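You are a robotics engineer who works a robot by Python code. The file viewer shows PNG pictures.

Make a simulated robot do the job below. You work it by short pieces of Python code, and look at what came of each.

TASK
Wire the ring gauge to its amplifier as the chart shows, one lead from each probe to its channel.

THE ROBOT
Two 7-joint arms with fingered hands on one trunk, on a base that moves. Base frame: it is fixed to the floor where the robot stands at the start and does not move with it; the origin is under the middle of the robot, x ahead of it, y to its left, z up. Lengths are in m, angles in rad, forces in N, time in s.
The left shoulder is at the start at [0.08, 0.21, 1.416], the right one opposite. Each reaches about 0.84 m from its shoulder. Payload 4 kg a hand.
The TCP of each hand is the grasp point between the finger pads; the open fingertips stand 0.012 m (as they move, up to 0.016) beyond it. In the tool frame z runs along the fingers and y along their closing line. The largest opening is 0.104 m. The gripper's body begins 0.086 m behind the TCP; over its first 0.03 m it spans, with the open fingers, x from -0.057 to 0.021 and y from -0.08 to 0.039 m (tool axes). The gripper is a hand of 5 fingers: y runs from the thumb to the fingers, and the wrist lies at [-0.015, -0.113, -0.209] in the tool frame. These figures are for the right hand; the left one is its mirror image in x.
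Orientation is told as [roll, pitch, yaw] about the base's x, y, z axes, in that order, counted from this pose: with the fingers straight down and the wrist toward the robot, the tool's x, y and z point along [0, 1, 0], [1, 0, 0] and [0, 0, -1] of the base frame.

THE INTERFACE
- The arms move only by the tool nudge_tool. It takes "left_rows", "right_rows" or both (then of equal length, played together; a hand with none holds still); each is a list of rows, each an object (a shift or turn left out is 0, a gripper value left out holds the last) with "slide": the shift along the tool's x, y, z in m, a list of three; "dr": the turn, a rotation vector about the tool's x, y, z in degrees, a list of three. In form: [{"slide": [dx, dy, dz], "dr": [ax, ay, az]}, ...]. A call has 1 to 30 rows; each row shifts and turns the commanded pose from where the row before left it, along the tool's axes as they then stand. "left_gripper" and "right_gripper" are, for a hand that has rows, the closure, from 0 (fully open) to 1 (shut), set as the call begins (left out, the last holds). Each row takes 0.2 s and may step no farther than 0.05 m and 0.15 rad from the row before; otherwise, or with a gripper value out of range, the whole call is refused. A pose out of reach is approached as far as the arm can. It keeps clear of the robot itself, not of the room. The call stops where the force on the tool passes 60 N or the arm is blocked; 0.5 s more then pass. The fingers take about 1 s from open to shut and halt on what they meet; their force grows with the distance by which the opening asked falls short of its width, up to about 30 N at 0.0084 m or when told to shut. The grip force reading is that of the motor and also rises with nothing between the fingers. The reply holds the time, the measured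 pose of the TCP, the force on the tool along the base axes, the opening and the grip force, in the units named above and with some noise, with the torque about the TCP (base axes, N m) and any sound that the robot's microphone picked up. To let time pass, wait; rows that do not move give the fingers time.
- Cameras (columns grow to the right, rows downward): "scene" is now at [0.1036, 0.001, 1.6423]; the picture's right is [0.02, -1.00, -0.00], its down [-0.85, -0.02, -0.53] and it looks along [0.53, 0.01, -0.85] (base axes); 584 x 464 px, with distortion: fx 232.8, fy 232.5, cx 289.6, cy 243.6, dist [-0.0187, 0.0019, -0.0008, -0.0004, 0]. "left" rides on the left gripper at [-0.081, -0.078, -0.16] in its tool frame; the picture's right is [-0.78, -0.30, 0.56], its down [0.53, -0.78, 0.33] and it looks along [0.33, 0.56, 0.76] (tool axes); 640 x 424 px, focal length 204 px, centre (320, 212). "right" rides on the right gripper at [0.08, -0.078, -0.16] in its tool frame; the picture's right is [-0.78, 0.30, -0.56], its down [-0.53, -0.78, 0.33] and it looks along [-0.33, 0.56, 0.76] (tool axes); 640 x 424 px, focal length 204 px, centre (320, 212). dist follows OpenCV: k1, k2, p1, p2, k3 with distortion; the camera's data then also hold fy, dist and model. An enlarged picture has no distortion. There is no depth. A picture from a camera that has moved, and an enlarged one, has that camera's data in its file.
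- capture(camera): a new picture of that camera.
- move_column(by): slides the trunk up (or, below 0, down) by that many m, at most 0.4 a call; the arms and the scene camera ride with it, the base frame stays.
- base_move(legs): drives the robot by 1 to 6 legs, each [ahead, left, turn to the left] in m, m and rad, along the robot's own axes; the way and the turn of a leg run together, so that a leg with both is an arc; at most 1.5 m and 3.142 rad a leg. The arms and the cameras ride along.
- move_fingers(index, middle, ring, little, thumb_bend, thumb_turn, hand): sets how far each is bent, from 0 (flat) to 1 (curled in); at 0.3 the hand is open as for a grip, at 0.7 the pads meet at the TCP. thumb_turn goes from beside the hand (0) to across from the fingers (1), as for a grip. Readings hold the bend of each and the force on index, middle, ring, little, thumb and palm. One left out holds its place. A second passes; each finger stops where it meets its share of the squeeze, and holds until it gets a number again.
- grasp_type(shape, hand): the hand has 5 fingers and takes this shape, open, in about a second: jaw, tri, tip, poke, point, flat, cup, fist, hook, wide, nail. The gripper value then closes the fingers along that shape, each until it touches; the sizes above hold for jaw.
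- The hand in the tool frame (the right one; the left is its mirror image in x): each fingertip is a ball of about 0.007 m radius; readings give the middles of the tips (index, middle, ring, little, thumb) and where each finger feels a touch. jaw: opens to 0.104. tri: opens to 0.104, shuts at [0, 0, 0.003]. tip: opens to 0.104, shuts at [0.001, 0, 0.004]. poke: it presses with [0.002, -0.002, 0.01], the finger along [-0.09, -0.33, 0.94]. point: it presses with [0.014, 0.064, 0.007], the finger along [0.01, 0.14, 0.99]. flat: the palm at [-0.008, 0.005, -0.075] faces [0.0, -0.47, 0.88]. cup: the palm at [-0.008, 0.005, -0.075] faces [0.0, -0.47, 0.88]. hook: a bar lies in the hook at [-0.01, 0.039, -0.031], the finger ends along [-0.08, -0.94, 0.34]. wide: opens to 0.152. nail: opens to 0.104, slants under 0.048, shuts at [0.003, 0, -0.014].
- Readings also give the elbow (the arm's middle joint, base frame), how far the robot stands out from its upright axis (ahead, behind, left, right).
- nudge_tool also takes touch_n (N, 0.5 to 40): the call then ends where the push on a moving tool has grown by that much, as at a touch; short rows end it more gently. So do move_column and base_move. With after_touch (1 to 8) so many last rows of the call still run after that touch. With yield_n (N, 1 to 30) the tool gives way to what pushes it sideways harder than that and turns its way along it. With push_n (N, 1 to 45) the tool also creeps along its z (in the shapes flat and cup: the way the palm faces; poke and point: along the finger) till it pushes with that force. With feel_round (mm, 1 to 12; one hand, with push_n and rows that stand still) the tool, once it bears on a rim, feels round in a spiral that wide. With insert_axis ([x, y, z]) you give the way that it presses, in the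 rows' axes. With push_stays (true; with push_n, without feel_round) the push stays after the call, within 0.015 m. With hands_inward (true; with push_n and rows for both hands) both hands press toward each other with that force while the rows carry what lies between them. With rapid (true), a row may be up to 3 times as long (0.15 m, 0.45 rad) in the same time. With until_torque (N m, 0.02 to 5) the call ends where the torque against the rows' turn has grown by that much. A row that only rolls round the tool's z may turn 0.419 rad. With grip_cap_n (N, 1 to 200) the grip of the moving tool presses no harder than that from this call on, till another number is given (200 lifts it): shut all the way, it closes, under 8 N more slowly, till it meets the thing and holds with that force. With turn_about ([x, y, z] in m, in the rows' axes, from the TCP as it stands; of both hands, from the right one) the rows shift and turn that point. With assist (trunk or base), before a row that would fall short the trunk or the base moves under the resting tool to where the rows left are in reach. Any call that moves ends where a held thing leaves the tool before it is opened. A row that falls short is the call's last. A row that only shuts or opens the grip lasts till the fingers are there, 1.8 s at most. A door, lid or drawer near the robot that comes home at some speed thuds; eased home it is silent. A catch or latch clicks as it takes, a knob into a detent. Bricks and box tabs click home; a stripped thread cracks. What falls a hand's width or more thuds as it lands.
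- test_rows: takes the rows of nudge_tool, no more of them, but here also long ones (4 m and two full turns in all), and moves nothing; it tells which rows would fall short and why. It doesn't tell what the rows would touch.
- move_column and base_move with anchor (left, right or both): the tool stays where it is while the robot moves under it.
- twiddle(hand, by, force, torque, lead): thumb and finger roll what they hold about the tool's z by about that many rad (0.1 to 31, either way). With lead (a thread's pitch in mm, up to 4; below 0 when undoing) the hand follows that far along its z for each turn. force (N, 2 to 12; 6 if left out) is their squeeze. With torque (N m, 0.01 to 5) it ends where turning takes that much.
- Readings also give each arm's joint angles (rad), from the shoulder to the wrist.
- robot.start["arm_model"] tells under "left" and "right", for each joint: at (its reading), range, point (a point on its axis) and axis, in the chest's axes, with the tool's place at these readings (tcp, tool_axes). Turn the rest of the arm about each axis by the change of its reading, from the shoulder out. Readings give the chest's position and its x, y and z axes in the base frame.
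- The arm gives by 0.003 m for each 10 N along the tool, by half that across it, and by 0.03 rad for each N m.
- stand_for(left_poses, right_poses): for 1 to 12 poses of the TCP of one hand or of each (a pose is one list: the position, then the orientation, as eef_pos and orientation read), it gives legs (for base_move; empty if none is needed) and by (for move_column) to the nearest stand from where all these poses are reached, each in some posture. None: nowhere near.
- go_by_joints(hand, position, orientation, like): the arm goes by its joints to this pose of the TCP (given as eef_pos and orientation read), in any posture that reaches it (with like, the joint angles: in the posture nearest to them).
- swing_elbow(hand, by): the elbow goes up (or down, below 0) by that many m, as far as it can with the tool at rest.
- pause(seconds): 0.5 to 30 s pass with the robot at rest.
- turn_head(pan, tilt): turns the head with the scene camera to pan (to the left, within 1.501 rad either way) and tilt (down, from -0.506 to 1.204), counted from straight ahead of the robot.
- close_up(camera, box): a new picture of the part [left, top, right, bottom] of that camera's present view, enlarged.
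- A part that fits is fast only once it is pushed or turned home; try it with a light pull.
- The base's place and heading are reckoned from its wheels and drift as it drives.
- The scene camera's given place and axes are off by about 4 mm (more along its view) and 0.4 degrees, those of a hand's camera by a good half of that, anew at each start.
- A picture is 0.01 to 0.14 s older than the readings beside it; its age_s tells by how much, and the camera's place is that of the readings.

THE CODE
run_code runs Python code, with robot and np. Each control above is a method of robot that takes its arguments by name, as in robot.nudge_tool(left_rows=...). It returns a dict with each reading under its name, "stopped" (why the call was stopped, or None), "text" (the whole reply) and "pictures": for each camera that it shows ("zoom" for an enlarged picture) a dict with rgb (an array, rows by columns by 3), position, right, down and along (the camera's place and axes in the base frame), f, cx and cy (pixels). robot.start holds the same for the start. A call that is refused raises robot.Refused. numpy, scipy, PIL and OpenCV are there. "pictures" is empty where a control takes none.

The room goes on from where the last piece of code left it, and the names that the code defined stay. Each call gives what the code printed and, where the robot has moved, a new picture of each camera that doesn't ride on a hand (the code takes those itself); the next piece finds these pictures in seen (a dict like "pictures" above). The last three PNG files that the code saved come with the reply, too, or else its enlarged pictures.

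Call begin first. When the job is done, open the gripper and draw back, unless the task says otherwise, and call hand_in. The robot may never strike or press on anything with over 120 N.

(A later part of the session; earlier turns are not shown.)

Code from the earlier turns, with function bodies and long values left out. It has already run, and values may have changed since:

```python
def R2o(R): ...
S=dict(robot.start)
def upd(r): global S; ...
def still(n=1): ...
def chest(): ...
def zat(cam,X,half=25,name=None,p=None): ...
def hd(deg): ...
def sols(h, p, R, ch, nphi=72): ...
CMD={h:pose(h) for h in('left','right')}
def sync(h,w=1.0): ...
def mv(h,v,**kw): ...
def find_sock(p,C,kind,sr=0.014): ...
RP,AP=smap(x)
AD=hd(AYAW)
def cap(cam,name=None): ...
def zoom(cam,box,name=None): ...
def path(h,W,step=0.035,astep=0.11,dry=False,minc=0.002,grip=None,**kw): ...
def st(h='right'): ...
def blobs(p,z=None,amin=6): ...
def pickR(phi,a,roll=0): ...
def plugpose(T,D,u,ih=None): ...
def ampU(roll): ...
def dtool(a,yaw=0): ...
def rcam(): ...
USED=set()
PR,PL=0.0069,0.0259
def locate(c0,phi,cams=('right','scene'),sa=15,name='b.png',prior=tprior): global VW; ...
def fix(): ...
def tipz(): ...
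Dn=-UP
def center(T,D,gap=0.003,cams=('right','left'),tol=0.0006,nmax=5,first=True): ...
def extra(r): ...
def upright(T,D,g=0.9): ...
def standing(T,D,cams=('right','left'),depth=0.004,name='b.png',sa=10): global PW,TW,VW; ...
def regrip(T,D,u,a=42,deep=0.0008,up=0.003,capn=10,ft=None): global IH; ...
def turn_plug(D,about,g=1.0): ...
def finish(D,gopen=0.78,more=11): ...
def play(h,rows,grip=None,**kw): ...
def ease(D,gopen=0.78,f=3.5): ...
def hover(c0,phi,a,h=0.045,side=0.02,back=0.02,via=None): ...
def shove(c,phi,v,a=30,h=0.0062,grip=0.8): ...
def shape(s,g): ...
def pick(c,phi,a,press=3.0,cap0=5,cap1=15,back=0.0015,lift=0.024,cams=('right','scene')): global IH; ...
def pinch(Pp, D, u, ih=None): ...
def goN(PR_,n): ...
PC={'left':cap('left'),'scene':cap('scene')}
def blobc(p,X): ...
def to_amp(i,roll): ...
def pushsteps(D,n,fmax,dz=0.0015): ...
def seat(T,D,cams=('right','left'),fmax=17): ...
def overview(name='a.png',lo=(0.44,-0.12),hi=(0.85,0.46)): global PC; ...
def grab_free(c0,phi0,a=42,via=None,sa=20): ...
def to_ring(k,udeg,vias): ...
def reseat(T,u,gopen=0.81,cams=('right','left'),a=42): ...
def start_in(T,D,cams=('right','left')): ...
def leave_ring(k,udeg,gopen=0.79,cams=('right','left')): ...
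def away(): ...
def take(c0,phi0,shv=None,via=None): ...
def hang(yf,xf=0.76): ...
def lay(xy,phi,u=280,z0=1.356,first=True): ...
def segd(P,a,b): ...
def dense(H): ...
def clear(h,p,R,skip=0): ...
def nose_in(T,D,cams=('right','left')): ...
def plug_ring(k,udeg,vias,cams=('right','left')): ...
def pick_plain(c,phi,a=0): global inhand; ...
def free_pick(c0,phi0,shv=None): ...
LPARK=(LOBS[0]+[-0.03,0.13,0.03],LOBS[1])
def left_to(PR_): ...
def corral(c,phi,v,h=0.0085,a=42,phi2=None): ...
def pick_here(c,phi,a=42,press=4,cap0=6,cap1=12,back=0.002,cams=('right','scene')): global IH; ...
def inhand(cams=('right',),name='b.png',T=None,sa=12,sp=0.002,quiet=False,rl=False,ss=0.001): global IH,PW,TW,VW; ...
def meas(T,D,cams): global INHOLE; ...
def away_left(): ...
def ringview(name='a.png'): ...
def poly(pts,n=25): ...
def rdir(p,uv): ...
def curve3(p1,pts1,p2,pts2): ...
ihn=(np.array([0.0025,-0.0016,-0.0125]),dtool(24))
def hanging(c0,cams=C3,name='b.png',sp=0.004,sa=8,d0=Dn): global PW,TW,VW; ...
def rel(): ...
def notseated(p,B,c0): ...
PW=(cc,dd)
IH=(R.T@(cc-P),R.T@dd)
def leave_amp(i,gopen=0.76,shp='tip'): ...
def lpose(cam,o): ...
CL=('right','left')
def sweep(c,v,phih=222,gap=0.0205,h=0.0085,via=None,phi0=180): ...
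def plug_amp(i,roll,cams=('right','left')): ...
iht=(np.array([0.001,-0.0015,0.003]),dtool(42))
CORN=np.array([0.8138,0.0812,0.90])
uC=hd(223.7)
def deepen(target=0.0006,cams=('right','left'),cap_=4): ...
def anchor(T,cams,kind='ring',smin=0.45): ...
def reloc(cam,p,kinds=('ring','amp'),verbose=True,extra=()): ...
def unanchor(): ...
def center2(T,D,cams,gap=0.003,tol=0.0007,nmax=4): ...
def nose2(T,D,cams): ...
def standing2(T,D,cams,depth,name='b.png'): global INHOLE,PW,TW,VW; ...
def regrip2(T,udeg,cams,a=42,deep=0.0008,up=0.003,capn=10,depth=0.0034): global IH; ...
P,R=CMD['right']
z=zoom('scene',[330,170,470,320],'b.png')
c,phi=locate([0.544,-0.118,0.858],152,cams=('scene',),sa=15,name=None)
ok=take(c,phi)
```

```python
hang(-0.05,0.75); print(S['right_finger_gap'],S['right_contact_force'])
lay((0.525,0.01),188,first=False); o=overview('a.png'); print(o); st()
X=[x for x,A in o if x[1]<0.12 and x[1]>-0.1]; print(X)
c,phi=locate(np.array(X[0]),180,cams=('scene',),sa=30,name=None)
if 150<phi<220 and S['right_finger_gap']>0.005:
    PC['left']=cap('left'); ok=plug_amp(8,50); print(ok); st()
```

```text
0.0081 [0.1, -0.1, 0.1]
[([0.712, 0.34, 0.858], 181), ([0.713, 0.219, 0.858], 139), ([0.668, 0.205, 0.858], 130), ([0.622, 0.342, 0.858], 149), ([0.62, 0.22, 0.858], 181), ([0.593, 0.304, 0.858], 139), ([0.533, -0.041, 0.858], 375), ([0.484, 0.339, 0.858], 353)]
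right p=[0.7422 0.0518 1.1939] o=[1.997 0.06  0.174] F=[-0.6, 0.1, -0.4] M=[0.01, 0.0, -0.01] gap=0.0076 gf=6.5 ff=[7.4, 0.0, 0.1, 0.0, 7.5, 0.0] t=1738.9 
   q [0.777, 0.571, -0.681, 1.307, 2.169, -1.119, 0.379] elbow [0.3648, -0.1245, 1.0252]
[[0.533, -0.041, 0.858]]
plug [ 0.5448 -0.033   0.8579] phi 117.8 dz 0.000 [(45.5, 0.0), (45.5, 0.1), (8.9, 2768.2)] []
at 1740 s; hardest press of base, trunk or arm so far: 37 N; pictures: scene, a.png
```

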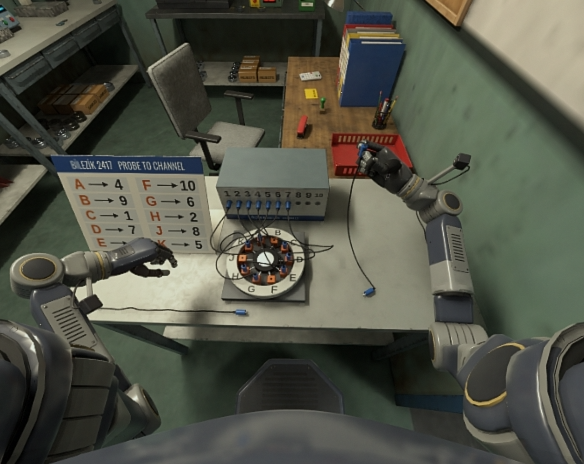

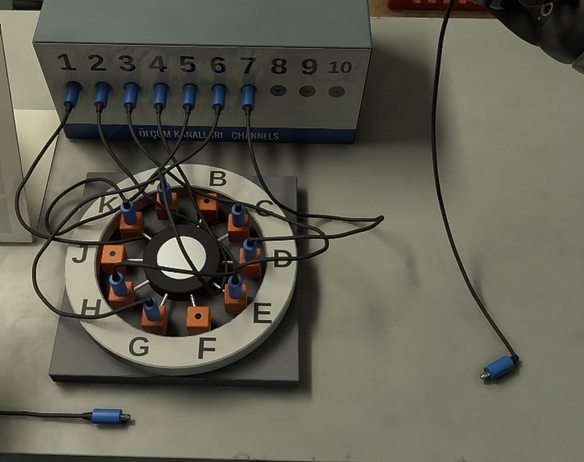

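```python
lay((0.525,0.01),185,first=True); upd(robot.pause(seconds=1)); o=overview('a.png'); print(o)
X=[x for x,A in o if x[1]<0.12 and x[1]>-0.1]; print(X)
c,phi=locate(np.array(X[0]),180,cams=('scene',),sa=30,name=None)
if 160<phi<220 and S['right_finger_gap']>0.005:
    PC['left']=cap('left'); ok=plug_amp(8,50); print(ok); st()
```

```text
[([0.712, 0.34, 0.858], 190), ([0.713, 0.219, 0.858], 146), ([0.668, 0.205, 0.858], 136), ([0.622, 0.342, 0.858], 146), ([0.62, 0.22, 0.858], 191), ([0.593, 0.304, 0.858], 140), ([0.512, 0.003, 0.858], 362), ([0.484, 0.339, 0.858], 355)]
[[0.512, 0.003, 0.858]]
plug [0.5116 0.0033 0.8578] phi 187.1 dz 0.000 [(49.2, 0.0), (49.2, 0.0), (49.2, 0.0)] []
right p=[0.7712 0.1826 0.9343] o=[ 0.363  0.87  -1.675] F=[0.0, -0.2, -0.3] M=[0.01, 0.0, 0.02] gap=0.0076 gf=6.6 ff=[6.3, 0.1, 0.0, 0.0, 6.2, 0.0] t=1770.0 
   q [0.279, 0.819, -1.051, 1.316, 0.606, -1.417, 2.669] elbow [0.4667, -0.0846, 1.0778]
in tool [  3.1  -1.5 -12.2] a,yaw [24.3 -3.1] [(61.3, 0.0), (61.3, 0.1), (61.2, 0.1)] shift [[0.2, 0.1]]
tip-socket mm: along -25.3 lateral [ 0.   0.3 -2. ] tilt [-0.  -0.   0.1]
clear at home {'amp': 0.005, 'plugs': 0.012}
tip-socket mm: along -7.6 lateral [0.  0.5 1.3] tilt [-0.  -0.6 -0.2]
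tip-socket mm: along -3.9 lateral [0.  0.9 0.7] tilt [0.  0.  0.1]
tip-socket mm: along -3.1 lateral [-0.  -0.5 -0.3] tilt [-0.  -0.5 -0.1]
STOPPED: stopped in row 8 (right hand): the force on the tool changed by as much as was asked; the commanded pose now lies on the row's line, as far along as the tool got
[-0.6, 0.9, 1.3]
tip-socket mm: along 1.3 lateral [0.  0.6 0. ] tilt [-0.  -1.6  0. ]
  push [(-0.1, 1.7, 8.4), (-0.5, 0.7, 8.5)]
tip-socket mm: along 2.0 lateral [0.  0.3 0.4] tilt [-0.1 -2.7  3.1]
   deep -2.4 along 0.7
  turn [-0.8, 1.3, 1.2] {}
  push [(3.1, 2.6, 11.5), (4.0, 1.5, 16.9), (5.9, 1.0, 17.2)]
tip-socket mm: along 2.9 lateral [0.  1.3 0.5] tilt [-0.  -2.   3.4]
   deep -1.8 along -0.2
  turn [-6.2, 0.2, 1.2] {}
  push [(5.5, 2.1, 17.3), (9.0, 1.6, 16.5), (13.2, 1.8, 16.5)]
tip-socket mm: along 5.7 lateral [0.  0.9 0.9] tilt [0.1 2.8 6.1]
   deep -2.2 along -1.7
  turn [-7.1, 0.6, 1.4] {'heard': 'snap'}
  push [(10.9, 2.3, 17.5), (12.6, 0.6, 17.5), (15.4, 0.3, 18.3)]
  push [(15.7, 2.3, 18.3)]
tip-socket mm: along 8.7 lateral [0.  0.1 0.2] tilt [-0.1 -2.8 -0.2]
   deep -1.4 along -2.7
home
True
right p=[0.8069 0.1841 0.9365] o=[ 0.028  0.829 -1.892] F=[-15.6, 2.5, 0.8] M=[-0.03, -0.11, -0.06] gap=0.0053 gf=17.7 ff=[18.3, 0.1, 0.1, 0.0, 18.6, 0.0] t=1788.7 
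   q [0.098, 1.028, -0.899, 0.878, 0.84, -1.496, 2.459] elbow [0.5152, -0.0523, 1.1218]
at 1789 s; hardest press of base, trunk or arm so far: 37 N; pictures: scene, a.png, b.png
```

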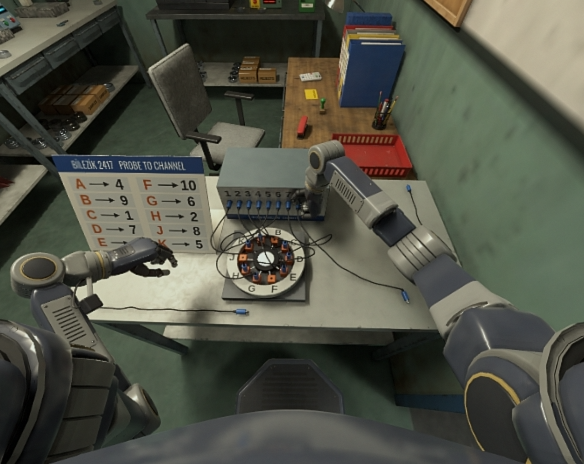

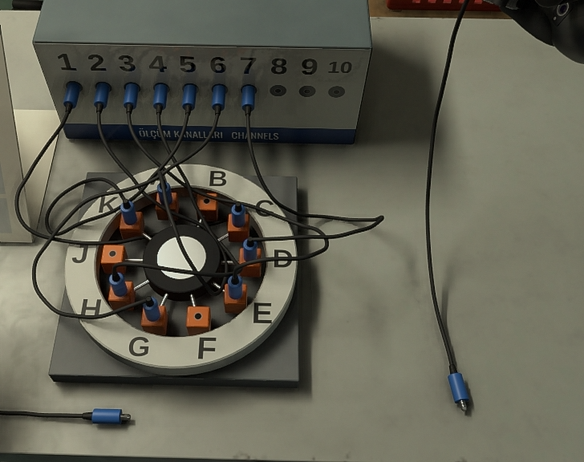

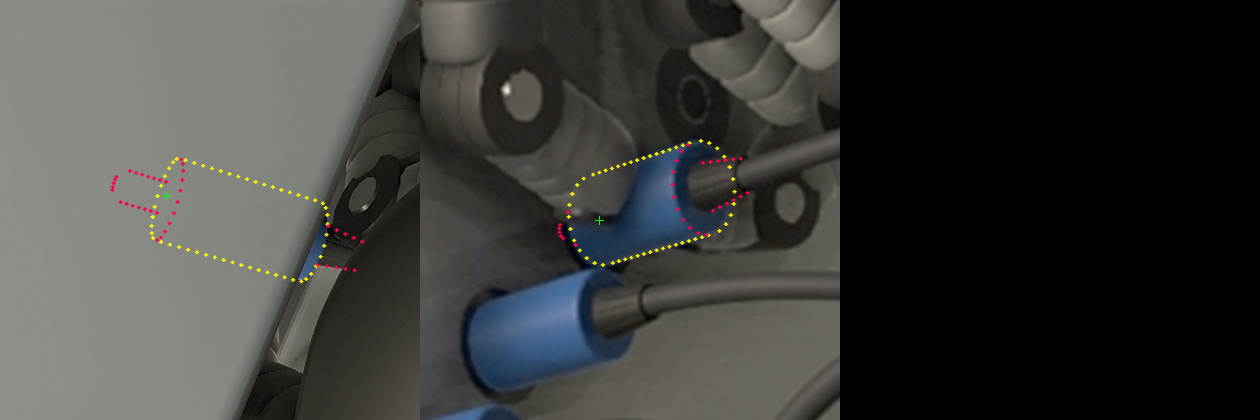

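```python
print({k:round(v,3) for k,v in clear('right',*TW).items() if v<0.03})
ease(AD,0.76); USED.add(8); P,R=CMD['right']; Rn=plugpose(AP[8],AD,ampU(50),ihn)[1]
path('right',[(P-R[:,2]*0.022-AD*0.010,R),(P-R[:,2]*0.05-AD*0.016+[0,0,0.04],Rn)],step=0.008,astep=0.05,minc=-0.02); print(S['right_contact_force'])
standing(AP[8],AD,depth=0.009,name='c.png'); z=zat('right',(AP[8]+AP[6])/2-AD*0.008,40,'b.png',rcam())
P,R=CMD['right']
path('right',[(P+[-0.035,-0.02,0.05],R),([0.67,0.10,1.08],pickR(40,30,15)),([0.62,0.03,1.04],[0,0,0.5])],step=0.035); fix()
z=zoom('scene',[205,175,440,335],'a.png'); print([(X.round(3).tolist(),round(A)) for X,A in blobs(z) if X[1]<0.1])
```

```text
{'amp': -0.006, 'plugs': 0.011}
ease [15.7, 14.2, 9.6, 8.5, 4.4, 2.3] open F [-0.7, -0.4, 0.6] {}
[0.2, -1.1, 1.0]
[(71.8, 0.0), (71.8, 0.1), (71.8, 0.1)]
tip-socket mm: along 8.7 lateral [-0.  -0.2  0.4] tilt [-0.  -2.  -0.4]
[([0.98, -0.272, 0.858], 304), ([0.531, -0.137, 0.858], 374)]
at 1802 s; hardest press of base, trunk or arm so far: 37 N; pictures: scene, c.png, b.png, a.png
```

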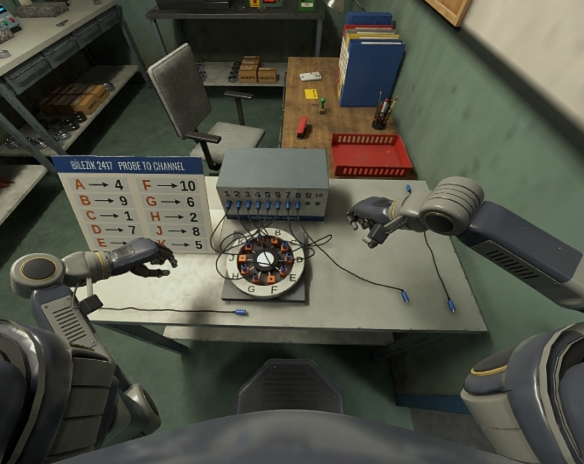

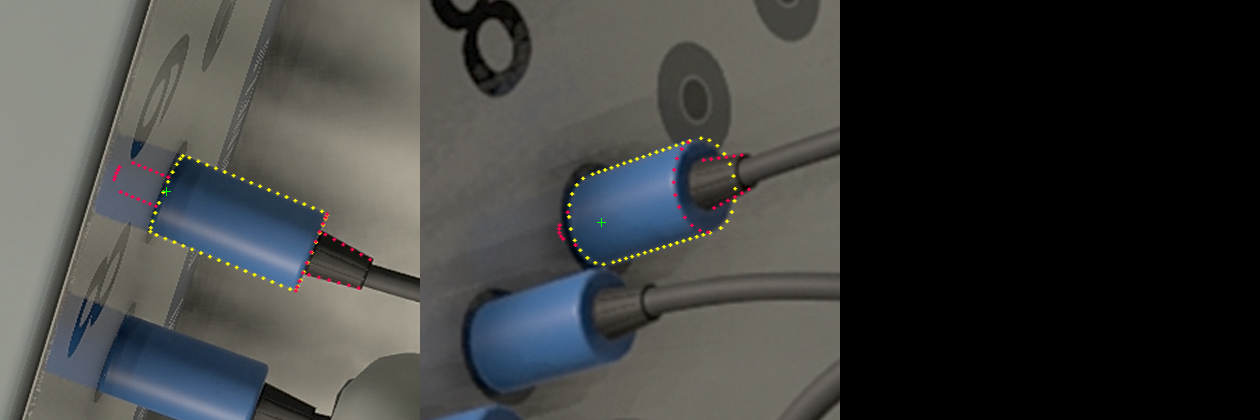

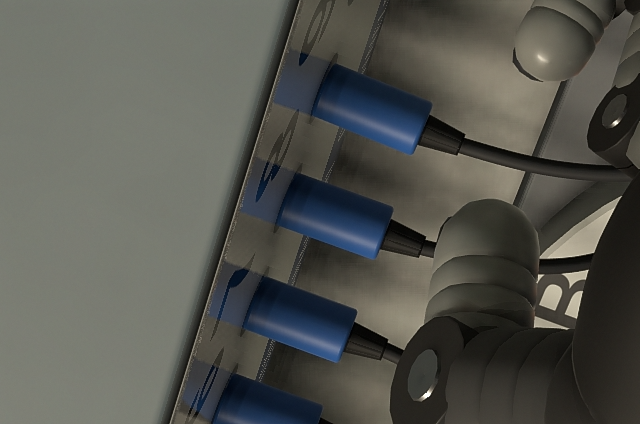

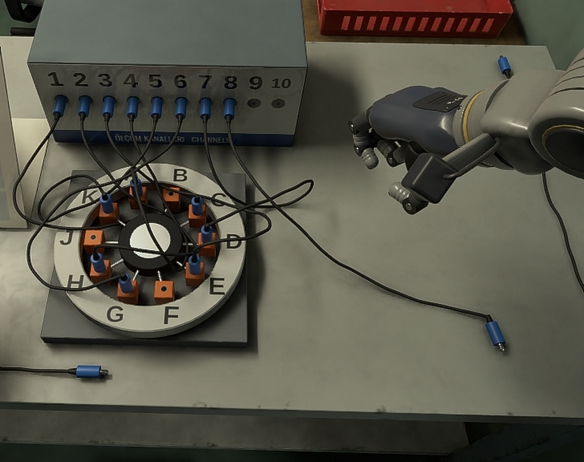

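```python
PC['scene']=cap('scene'); a=zat('scene',[0.69,0.12,0.91],22,'a.png',PC['scene']); c_=zat('right',[0.69,0.12,0.90],100,'b.png',rcam())
sh=S['right_shape']; S['right_shape']='tip'; print(S.get('chest'),[k for k in S if 'chest' in k])
for u_ in range(80,125,5):
    p,R=plugpose(RP['J']+0.009*Dn,Dn,hd(u_),iht); ss=sols('right',p,R,None)
    print(u_,{k:round(v,3) for k,v in clear('right',p,R).items() if v<0.035},'wrist',(p+R@[-0.015,-0.113,-0.209]).round(2),[(q.round(2).tolist(),pts[3].round(2).tolist()) for q,pts in ss[:1]])
S['right_shape']=sh
p,R=plugpose(RP['J']+0.012*Dn,Dn,hd(92),iht); p2,R2=plugpose(RP['J']+[0,0.04,0.05],Dn,hd(92),iht)
print(robot.stand_for(right_poses=[list(map(float,p))+list(map(float,R2o(R))),list(map(float,p2))+list(map(float,R2o(R2)))])['text'][:400])
```

```text
None ['chest position', 'chest axes']
80 {'chart': 0.026, 'ring': 0.008, 'plugs': 0.004} wrist [0.55 0.51 1.06] []
85 {'chart': 0.031, 'ring': 0.008, 'plugs': 0.007} wrist [0.54 0.5  1.06] []
90 {'ring': 0.008, 'plugs': 0.007} wrist [0.53 0.49 1.06] []
95 {'ring': 0.008, 'plugs': 0.005} wrist [0.51 0.48 1.06] [([-1.05, 1.11, -0.58, 0.18, -0.41, -1.63, 0.9], [0.41, 0.21, 1.14])]
100 {'chart': 0.034, 'ring': 0.008, 'plugs': 0.001} wrist [0.5  0.47 1.06] [([-1.0, 1.0, -0.55, 0.4, -0.5, -1.66, 0.81], [0.41, 0.19, 1.11])]
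105 {'chart': 0.032, 'ring': 0.008, 'plugs': -0.002} wrist [0.49 0.46 1.06] [([-0.97, 0.92, -0.53, 0.56, -0.56, -1.65, 0.73], [0.4, 0.17, 1.09])]
110 {'chart': 0.031, 'ring': 0.008, 'plugs': -0.005} wrist [0.48 0.44 1.06] [([-0.94, 0.84, -0.53, 0.69, -0.61, -1.62, 0.65], [0.4, 0.16, 1.08])]
115 {'chart': 0.031, 'ring': 0.008, 'plugs': -0.009} wrist [0.47 0.43 1.06] [([-0.91, 0.78, -0.54, 0.81, -0.63, -1.59, 0.58], [0.4, 0.14, 1.06])]
120 {'chart': 0.032, 'ring': 0.008, 'plugs': -0.011} wrist [0.47 0.42 1.06] [([-0.87, 0.72, -0.57, 0.91, -0.64, -1.55, 0.51], [0.4, 0.12, 1.05])]
legs: [[0.0, 0.15, 0.0]]
by: -0.1
at 1802 s; hardest press of base, trunk or arm so far: 37 N; pictures: scene, a.png, b.png
```

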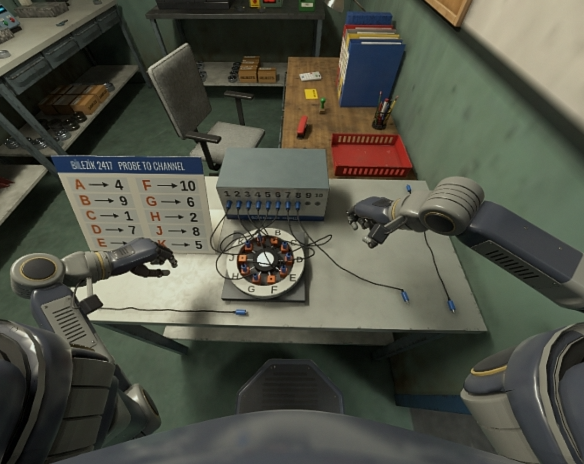

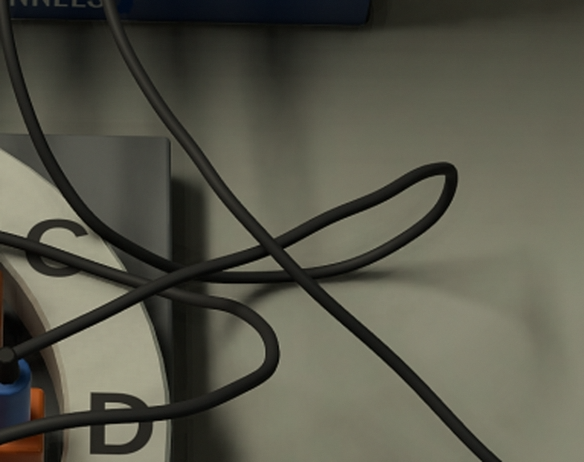

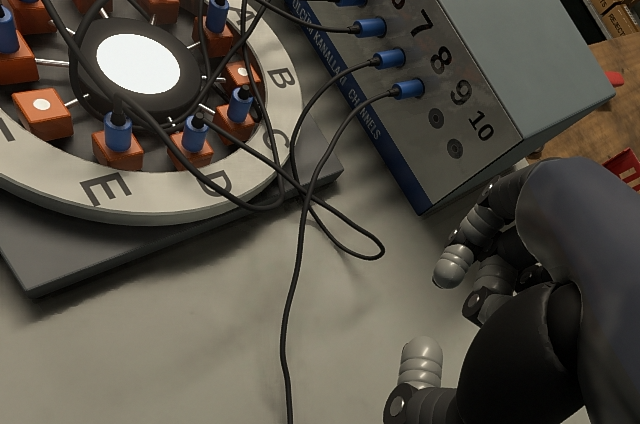

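```python
cp,cR=chest(); print(cp)
for dz in (-0.08,-0.12,-0.16):
    for u_ in (86,92):
        p,R=plugpose(RP['J']+0.012*Dn,Dn,hd(u_),(iht[0],dtool(40))); ss=sols('right',p,R,(cp+[0,0,dz],cR))
        print(dz,u_,[(q.round(2).tolist(),pts[3].round(2).tolist()) for q,pts in ss[:1]])
shape('tip',0.79); fix()
hover([0.531,-0.137,0.858],190,42,side=-0.03,h=0.05,via=[([0.57,-0.06,0.98],[0,0,1.3])])
c,phi=locate([0.531,-0.137,0.858],190,name='a.png',sa=20)
ok=pick(c,phi,42,press=3,cap0=6,cap1=10,back=0.001); print(ok); rel(); st()
```

```text
[0.1895 0.199  1.2876]
-0.08 86 []
-0.08 92 [([-1.03, 1.15, -0.41, 0.35, -0.61, -1.82, 0.74], [0.41, 0.21, 1.07])]
-0.12 86 [([-1.05, 1.28, -0.41, 0.22, -0.57, -1.88, 0.77], [0.41, 0.23, 1.06])]
-0.12 92 [([-1.05, 1.15, -0.23, 0.46, -0.8, -1.88, 0.62], [0.4, 0.22, 1.03])]
-0.16 86 [([-1.05, 1.29, -0.25, 0.32, -0.76, -1.94, 0.66], [0.41, 0.23, 1.03])]
-0.16 92 [([-1.09, 1.18, -0.05, 0.53, -1.0, -1.9, 0.5], [0.39, 0.23, 0.99])]
plug [ 0.5308 -0.1362  0.8577] phi 188.3 dz 0.009 [(75.7, 0.0), (75.7, 0.0), (75.6, 0.1)] [[-1.6, -0.8]]
STOPPED: stopped in row 7 (right hand): the force on the tool changed by as much as was asked; the commanded pose now lies on the row's line, as far along as the tool got
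down [1.3, -0.5, 3.9] [0.2, 0.0, 0.0, 0.0, 3.7, 0.0] [5.2, 7.2]
shut [-0.8, 0.3, 1.5] [6.4, 0.0, 0.0, 0.0, 7.6, 0.0] 0.0089
held [4.4, 0.1, 0.1, 0.0, 4.3, 0.0] 0.0063
in tool [ 0.4 -0.5  7. ] a,yaw [41.8 -1.5] [(64.1, 0.0), (64.0, 0.0), (64.0, 0.0)] shift [[-0.6, -1.0]]
True
deep -2.5 along 1.7 side 0.0 a,yaw [41.8 -1.5]
right p=[ 0.5371 -0.1373  0.8844] o=[0.729 0.004 1.723] F=[-1.0, 0.1, -0.3] M=[-0.03, 0.01, 0.02] gap=0.0063 gf=5.1 ff=[4.4, 0.1, 0.1, 0.0, 4.3, 0.0] t=1818.5 
   q [0.855, 1.131, -1.792, 0.712, 1.95, -1.881, -1.576] elbow [0.4303, -0.2297, 1.1635]
at 1819 s; hardest press of base, trunk or arm so far: 37 N; pictures: scene, a.png, b.png
```

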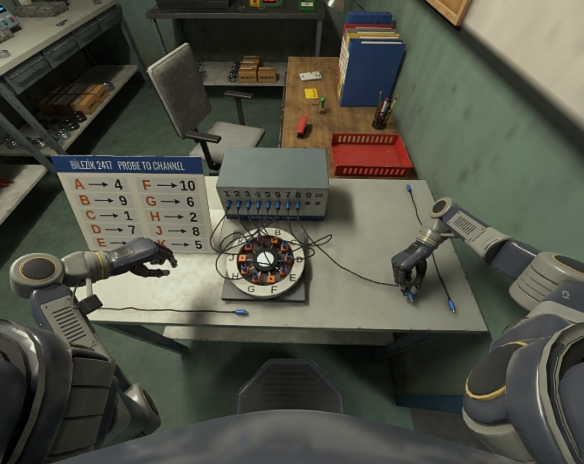

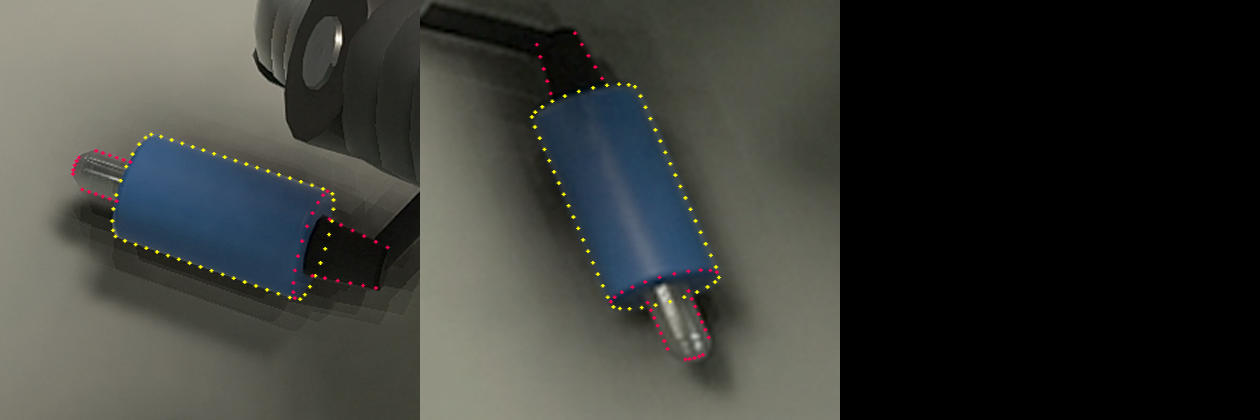

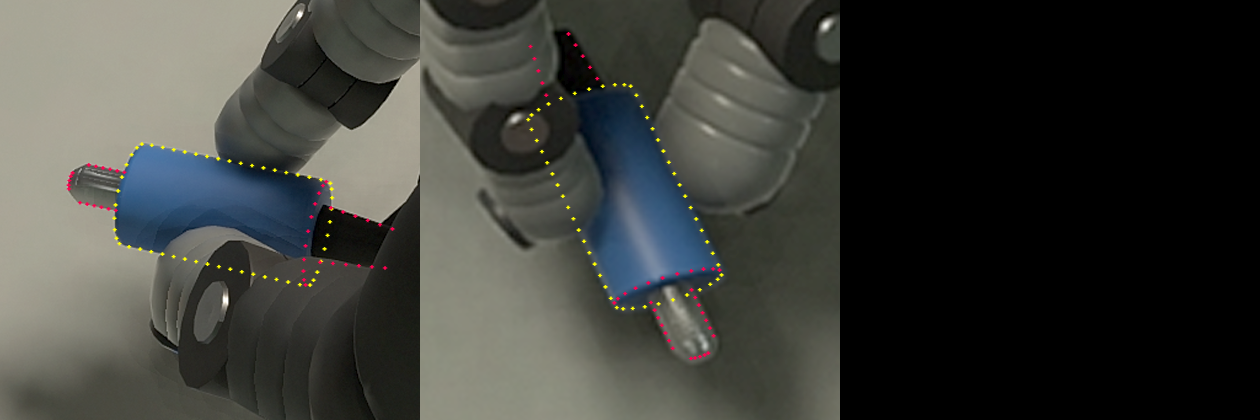

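```python
cs=PC['scene']['position']; T=RP['J']
def segseg(a0,a1,b0,b1):
    t=np.linspace(0,1,60)[:,None]; A=a0+(a1-a0)*t; B=b0+(b1-b0)*t; return np.linalg.norm(A[:,None]-B[None],axis=-1).min()
for dy,dz,dx in ((0.06,0,0),(0.10,0,0),(0.14,0,0),(0.06,-0.06,0),(0.10,-0.06,0),(0.06,0,0.04),(0.10,0,0.04),(0.0,-0.12,0.04)):
    p,R=plugpose(T+0.0*Dn,Dn,hd(89),(iht[0],dtool(38))); D_=np.array([dx,dy,dz]); ss=sols('right',p,R,(cp+D_,cR))
    if ss:
        q,pts=ss[0]; print(dy,dz,dx,q.round(2).tolist(),'elbow',pts[3].round(2),'ray-forearm %.3f'%segseg(cs+D_,T+[0,0,0.02],pts[3],pts[5]))
    else: print(dy,dz,dx,'none')
print({k:v for k,v in S.items() if 'base' in k or 'stands' in k or 'out' in k})
```

```text
0.06 0 0 [-0.97, 0.92, -0.3, 0.51, -0.75, -1.8, 0.77] elbow [0.4  0.23 1.09] ray-forearm 0.083
0.1 0 0 [-0.99, 0.75, -0.04, 0.78, -1.0, -1.79, 0.61] elbow [0.37 0.25 1.05] ray-forearm 0.102
0.14 0 0 [-1.0, 0.62, 0.06, 0.99, -1.09, -1.76, 0.51] elbow [0.35 0.26 1.03] ray-forearm 0.109
0.06 -0.06 0 [-1.07, 0.92, 0.06, 0.7, -1.1, -1.84, 0.54] elbow [0.37 0.25 1.03] ray-forearm 0.104
0.1 -0.06 0 [-1.14, 0.79, 0.28, 0.94, -1.27, -1.78, 0.4] elbow [0.34 0.27 1.  ] ray-forearm 0.119
0.06 0 0.04 [-1.1, 0.82, -0.05, 0.67, -0.96, -1.86, 0.71] elbow [0.4  0.23 1.07] ray-forearm 0.098
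0.1 0 0.04 [-1.16, 0.67, 0.16, 0.91, -1.14, -1.82, 0.58] elbow [0.37 0.25 1.04] ray-forearm 0.113
0.0 -0.12 0.04 [-1.2, 1.13, 0.14, 0.51, -1.17, -1.94, 0.57] elbow [0.4  0.24 1.02] ray-forearm 0.103
{'stands out': [0.574, 0.27, 0.509, 0.496], "left joints allow a turn about the tool's z of": [2.618, -1.745], "right joints allow a turn about the tool's z of": [4.014, -0.349], 'hardest press of base, trunk or arm so far': '37 N', 'right hand out of reach, approached as far as the arm can': 'row 2 (row 2: joint 4 at its end (1 is at the shoulder); short by 0.003 m and 0.0 rad)'}
at 1819 s; hardest press of base, trunk or arm so far: 37 N; pictures: none, as the robot has not moved
```

```python
CMD['right']=TW; P,R=CMD['right']
W=[(P+[0.0,0,0.03],R),([0.60,-0.12,0.93],R),plugpose([0.70,-0.08,0.94],[-0.7,-0.2,-0.7],[-0.7,-0.2,0.7]),plugpose(CORN+uC*0.05+[0,0,0.02],Dn,uC),plugpose(CORN+uC*0.016+[0,0,0.01],Dn,uC)]
if path('right',W,dry=True):
    path('right',W,step=0.018,astep=0.07); play('right',still(1)); PC['left']=cap('left')
    inhand(('right','left'),sa=8,rl=True); rel(); e=PW[0]-CORN; print('from corner: along u %.1f, across %.1f'%(e@uC*1000,e@hd(133.7)*1000),PW[1].round(3)); st(); z=zoom('scene',[230,150,430,310],'a.png')
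```

```text
every row is in reach {'table': 0.022, 'chart': 0.347, 'wall': 0.108, 'ring': 0.083, 'cab': 0.206, 'chart2': 0.344, 'chart3': 0.35, 'amp': 0.016, 'plugs': 0.079}
in tool [ 0.7 -1.1  6.6] a,yaw [39.9 -0.2] [(61.4, 0.0), (61.1, 0.1), (61.1, 0.1)] shift [[0.6, 0.2]]
deep -2.5 along 1.9 side -0.1 a,yaw [39.9 -0.2]
from corner: along u 14.5, across -0.5 [-0.043 -0.013 -0.999]
right p=[0.8007 0.0681 0.9396] o=[-0.832 -0.025  2.326] F=[0.2, -0.5, -0.5] M=[-0.03, -0.03, 0.01] gap=0.0077 gf=4.3 ff=[4.9, 0.0, 0.0, 0.0, 5.1, 0.0] t=1826.6 
   q [0.545, 1.086, -1.285, 0.66, 2.101, -1.365, -2.754] elbow [0.4811, -0.1654, 1.1437]
at 1827 s; hardest press of base, trunk or arm so far: 37 N; pictures: scene, b.png, a.png
```

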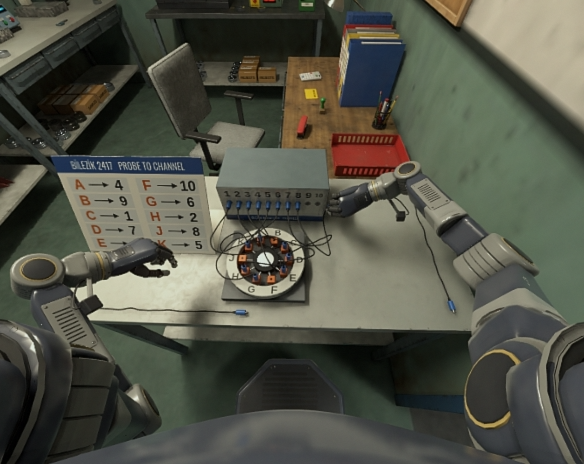

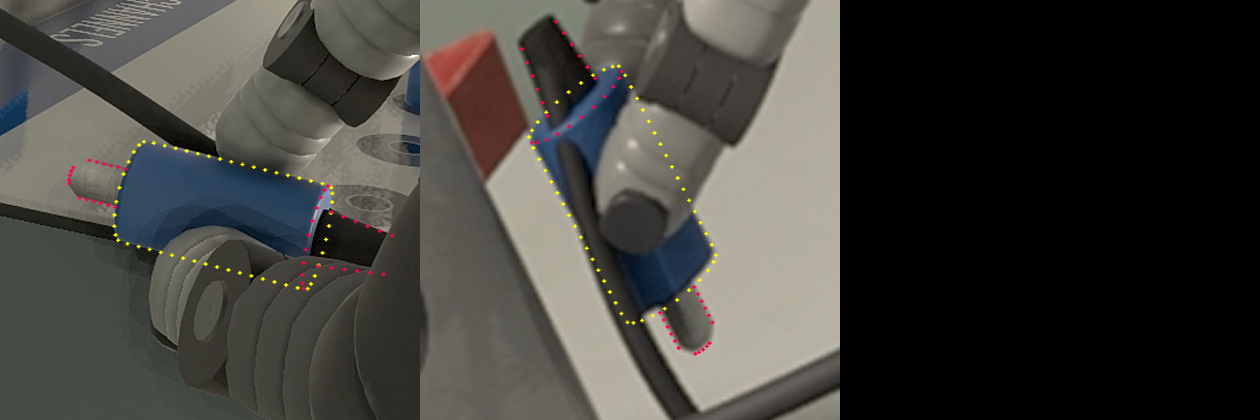

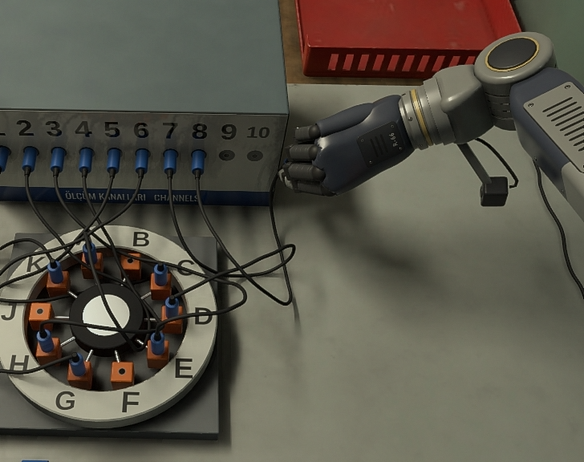

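```python
deepen(target=0.0,cap_=2); z=zoom('scene',[260,190,360,270],'a.png')
```

```text
gap 0.9 across 1.6
deep -2.7 along 1.7 side 0.0 a,yaw [40.2 -4.6]
deep -0.6 along 0.7 side -0.5 a,yaw [42.3 -5.5]
   F 4.0 [4.3, 0.0, 0.1, 0.0, 4.6, 0.0] 0.0056
deep -0.3 along 0.9 side -0.6 a,yaw [42.  -5.7]
   F 4.7 [4.5, 0.1, 0.0, 0.0, 4.4, 0.1] 0.0056
deep -0.9 along 1.5 side -0.1 a,yaw [42.6 -5.5]
   F 6.7 [4.9, 0.0, 0.0, 0.1, 5.1, 0.0] 0.0056
deep -0.5 along 1.4 side -0.1 a,yaw [42.7 -5.5]
   F 6.8 [5.0, 0.1, 0.0, 0.0, 5.4, 0.0] 0.0056
deep 1.8 along 0.7 side -1.1 a,yaw [42.1 -5.4]
   F 7.6 [4.9, 0.0, 0.0, 0.1, 5.9, 0.0] 0.0056
in tool [ 0.6 -1.   6.4] a,yaw [41.1 -5.2] [(62.3, 0.0), (62.2, 0.0), (62.2, 0.0)] shift [[-0.3, -0.5]]
[6.2, 0.0, 0.1, 0.0, 6.1, 0.1] 0.0047
deep -1.9 along 1.3 side 0.3 a,yaw [41.1 -5.2]
at 1833 s; hardest press of base, trunk or arm so far: 37 N; pictures: scene, b.png, a.png
```

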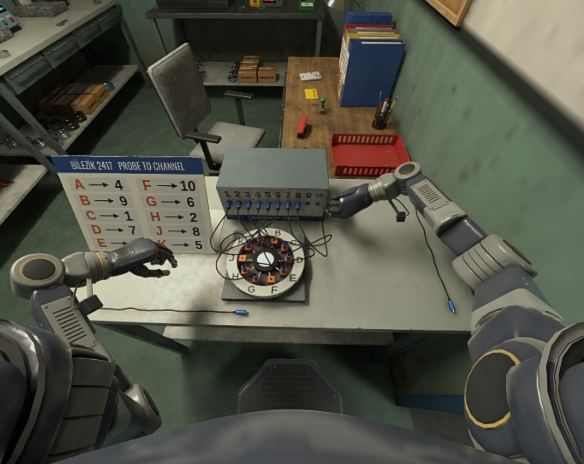

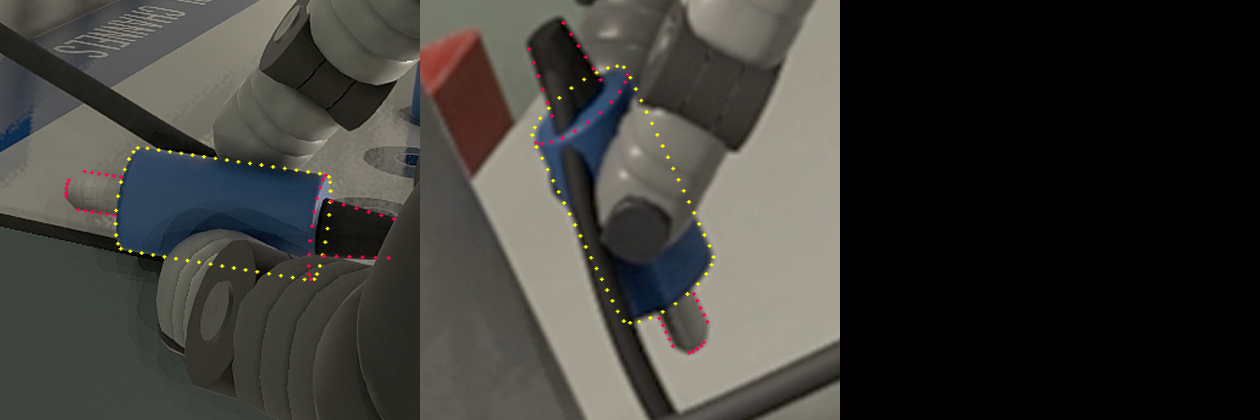

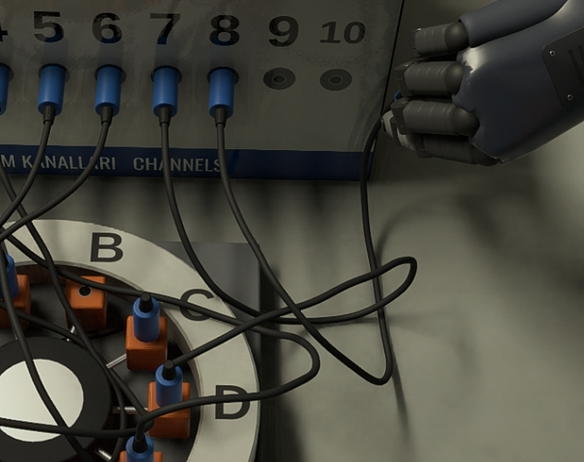

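```python
e=PW[0]-CORN; ac=hd(133.7); CMD['right']=TW
mv('right',-ac*(e@ac)-uC*(e@uC-PR-0.001),step=0.003,blend=0,grip=1.0,grip_cap_n=3); play('right',still(1)); Fm=0
for i in range(14):
    mv('right',-uC*(0.003 if i==0 else 0.001),step=0.001,blend=0); F=np.array(S['right_contact_force'])@uC; print(round(F,1),S['right_finger forces'][0],S['right_finger forces'][4],S['right_finger_gap'],end=' | ')
    if (Fm>5.5 and F<Fm-2.8) or F>13.5: break
    Fm=max(Fm,F)
mv('right',uC*0.014,step=0.002,blend=0); play('right',still(1),grip=1.0,grip_cap_n=12); inhand(CL,sa=6,sp=0.003,rl=True); print(S['right_finger forces'],S['right_finger_gap']); rel()
```

```text
4.8 6.1 5.2 0.0046 | 5.5 6.5 5.9 0.0047 | 7.0 6.8 5.8 0.0052 | 6.2 6.6 4.8 0.0053 | 3.9 6.8 3.7 0.0052 | in tool [ 3.5 -0.8  3.3] a,yaw [40.5 -3.8] [(63.0, 0.0), (63.0, 0.0), (63.0, 0.0)] shift [[0.7, 0.7]]
[6.8, 0.0, 0.1, 0.0, 7.0, 0.0] 0.0064
deep 2.1 along 2.0 side -0.1 a,yaw [40.5 -3.8]
at 1839 s; hardest press of base, trunk or arm so far: 37 N; pictures: scene, b.png
```

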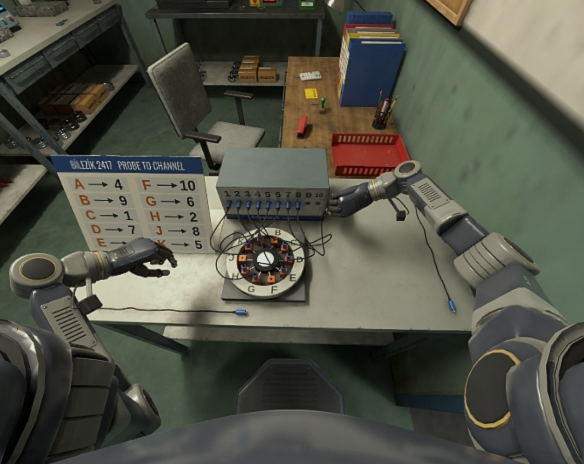

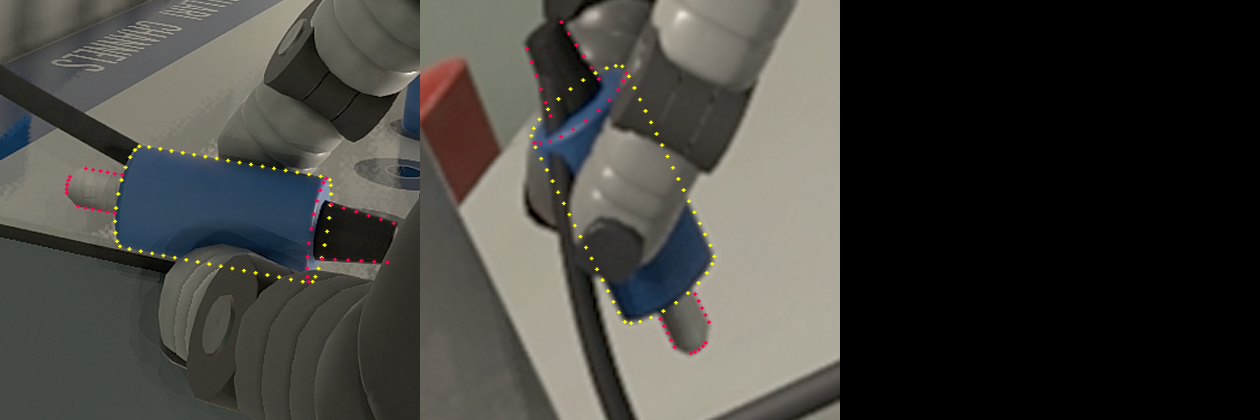

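```python
CMD['right']=TW
W=[plugpose([0.76,0.0,0.92],Dn,hd(222)),plugpose([0.70,-0.13,0.93],Dn,hd(205))]
path('right',W,step=0.015,astep=0.07); a=zoom('scene',[260,170,420,297],'a.png'); st()
W=[plugpose([0.71,-0.09,1.06],Dn,hd(195)),plugpose([0.715,0.08,1.17],Dn,hd(185)),plugpose([0.72,0.20,1.22],Dn,hd(180))]
path('right',W,step=0.02,astep=0.07); fix(); a=zoom('scene',[205,150,400,305],'b.png'); st()
```

```text
right p=[ 0.6985 -0.1312  0.9575] o=[-0.867 -0.074  2.005] F=[0.0, -0.2, -0.7] M=[-0.01, -0.03, -0.03] gap=0.0064 gf=5.5 ff=[6.7, 0.0, 0.0, 0.0, 6.9, 0.1] t=1843.2 
   q [1.281, 0.979, -1.358, 1.079, 2.044, -1.438, -2.663] elbow [0.318, -0.2538, 1.1163]
right p=[0.7198 0.2026 1.2476] o=[-0.869 -0.065  1.575] F=[-0.1, 0.7, 0.7] M=[-0.02, 0.04, -0.04] gap=0.0065 gf=4.9 ff=[6.5, 0.0, 0.1, 0.0, 6.7, 0.0] t=1848.6 
   q [0.663, 1.761, -1.319, 1.852, 1.292, -0.792, -0.442] elbow [0.4865, -0.2066, 1.3367]
at 1849 s; hardest press of base, trunk or arm so far: 37 N; pictures: scene, a.png, b.png
```

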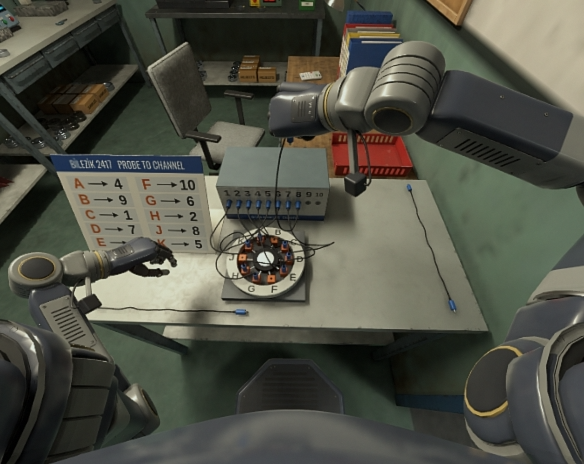

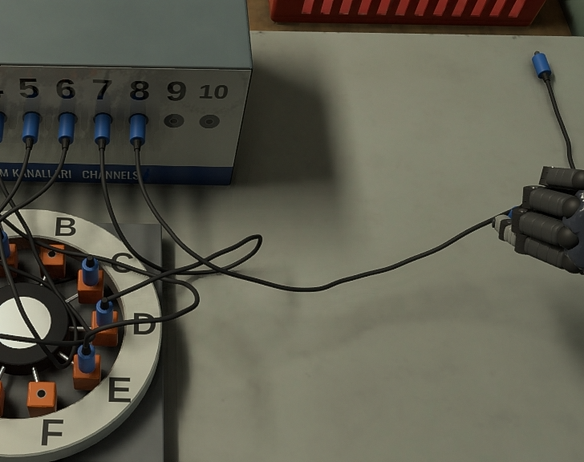

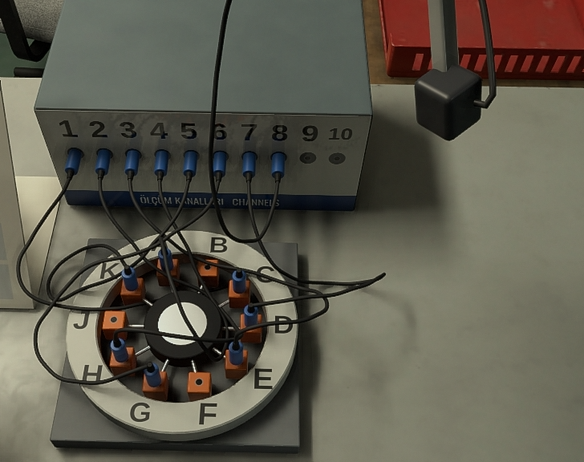

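```python
def sockobs():
    p=cap('scene'); out={}
    for kind,M in (('ring',RP),('amp',AP)):
        for k in M:
            if k in USED: continue
            z=zat('scene',M[k],39,None,p); uv,sc,rf,X=find_sock(z,M[k],kind,0.01)
            if sc>0.72: out[k]=X-M[k]
    return out
left_to(LPARK); ref0=sockobs(); print({k:(v*1000).round(1).tolist() for k,v in ref0.items()})
r=upd(robot.base_move(legs=[[0,0.10,0]])); print(r['stopped'],r['text'][:300]); sync('left'); fix(); PC['scene']=cap('scene'); PC['left']=cap('left')
ref1=sockobs(); print({k:(v*1000).round(1).tolist() for k,v in ref1.items()}); print(chest()); st(); z=zoom('scene',[205,150,400,305],'b.png')
```

```text
{'B': [-0.2, -0.1, 0.0], 'F': [-0.2, -0.1, 0.0], 'J': [-0.1, -0.1, 0.0], 9: [-0.0, -0.3, -0.3], 10: [-0.0, -0.3, -0.3]}
None clock: 1853.0
left_eef_pos: [0.5345, 0.7424, 1.0018]
left_orientation: [-0.08, -0.283, -0.731]
left_contact_force: [0.0, 0.6, -1.5]
left_moment: [-0.01, -0.02, 0.01]
left_finger_gap: 0.0111
left_gripper_force: 0.1
left_shape: tip
left_bend: [0.66, 0.93, 0.95, 0.97, 0.66, 1.0]
left_finger forces: [0.
{'B': [-0.7, -2.7, 0.0], 'F': [-0.7, -2.3, 0.0], 'J': [-0.5, -2.5, 0.0], 9: [-0.1, -3.0, -0.9], 10: [-0.1, -3.2, -1.1]}
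(array([0.1894, 0.301 , 1.2883]), array([[ 1.    ,  0.0012,  0.0019],
       [-0.0012,  1.    ,  0.0015],
       [-0.0019, -0.0015,  1.    ]]))
right p=[0.7186 0.3051 1.2478] o=[-0.867 -0.064  1.57 ] F=[-0.4, -0.6, 0.1] M=[-0.01, 0.02, 0.0] gap=0.0065 gf=5.4 ff=[6.6, 0.0, 0.0, 0.0, 6.7, 0.0] t=1853.0 
   q [0.661, 1.758, -1.325, 1.857, 1.278, -0.792, -0.426] elbow [0.4892, -0.1076, 1.3397]
at 1853 s; hardest press of base, trunk or arm so far: 37 N; pictures: scene, b.png
```

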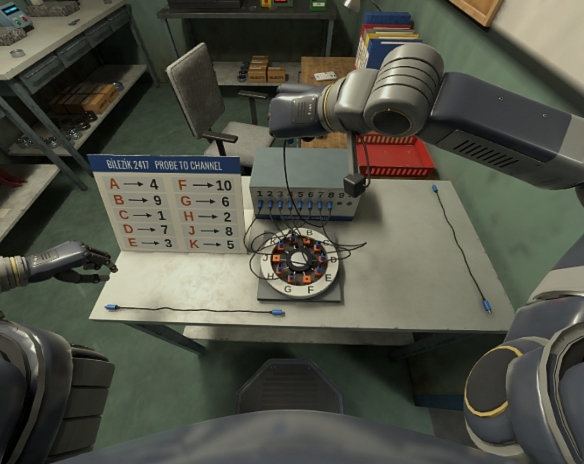

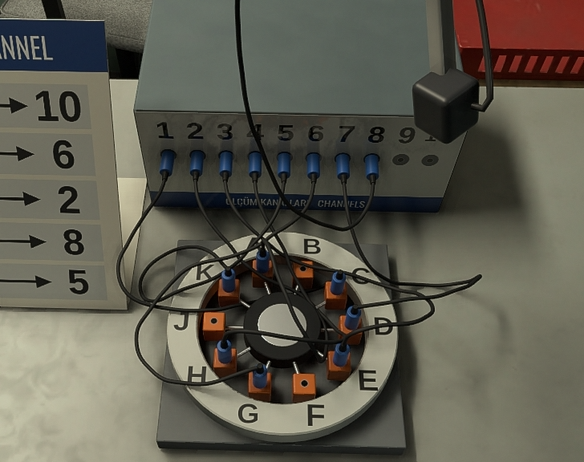

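```python
def remap():
    global CORN
    o=sockobs(); d=np.array([o[k]-ref0.get(k,0) for k in o if k in RP]+[np.array([(o[k]-ref0.get(k,0))[2]*0.93,(o[k]-ref0.get(k,0))[1],0]) for k in o if k in AP]).mean(0); d[2]=0
    for M in (RP,AP):
        for k in M: M[k]=M[k]+d
    CORN=CORN+d; print('map shift',(d*1000).round(1),list(o))
remap(); T=RP['J']
W=[plugpose([0.70,0.42,1.17],Dn,hd(178)),plugpose([0.655,0.495,1.06],Dn,hd(180)),plugpose([0.635,0.535,0.975],Dn,hd(180)),plugpose([0.625,0.535,0.92],Dn,hd(180))]
for p,R in W: print(np.linalg.norm(p+R@(IH[0]-IH[1]*0.023)-(AP[8]-0.036*AD)).round(3))
if path('right',W,dry=True):
    path('right',W,step=0.008,touch_n=3); print(S['right_contact_force']); a=zoom('scene',[170,185,380,300],'a.png'); PC['left']=cap('left'); b=zat('left',[0.68,0.30,0.94],50,'b.png',PC['left']); st()
```

```text
map shift [-0.5 -2.5  0. ] ['B', 'F', 'J', 9, 10]
0.374
0.38
0.397
0.394
every row is in reach {'table': 0.086, 'chart': 0.035, 'wall': 0.515, 'ring': 0.102, 'cab': 0.386, 'chart2': 0.057, 'chart3': 0.061, 'amp': 0.177, 'plugs': 0.146}
[0.5, 0.1, -1.0]
right p=[0.6243 0.5374 0.9483] o=[-0.858 -0.064  1.571] F=[0.5, 0.1, -1.0] M=[-0.05, 0.03, 0.01] gap=0.0065 gf=5.4 ff=[6.7, 0.0, 0.1, 0.0, 6.6, 0.1] t=1871.6 
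   q [-0.206, 1.117, -1.792, 1.412, 0.003, -0.874, 0.468] elbow [0.537, 0.1261, 1.1614]
at 1872 s; hardest press of base, trunk or arm so far: 37 N; pictures: scene, a.png, b.png
```

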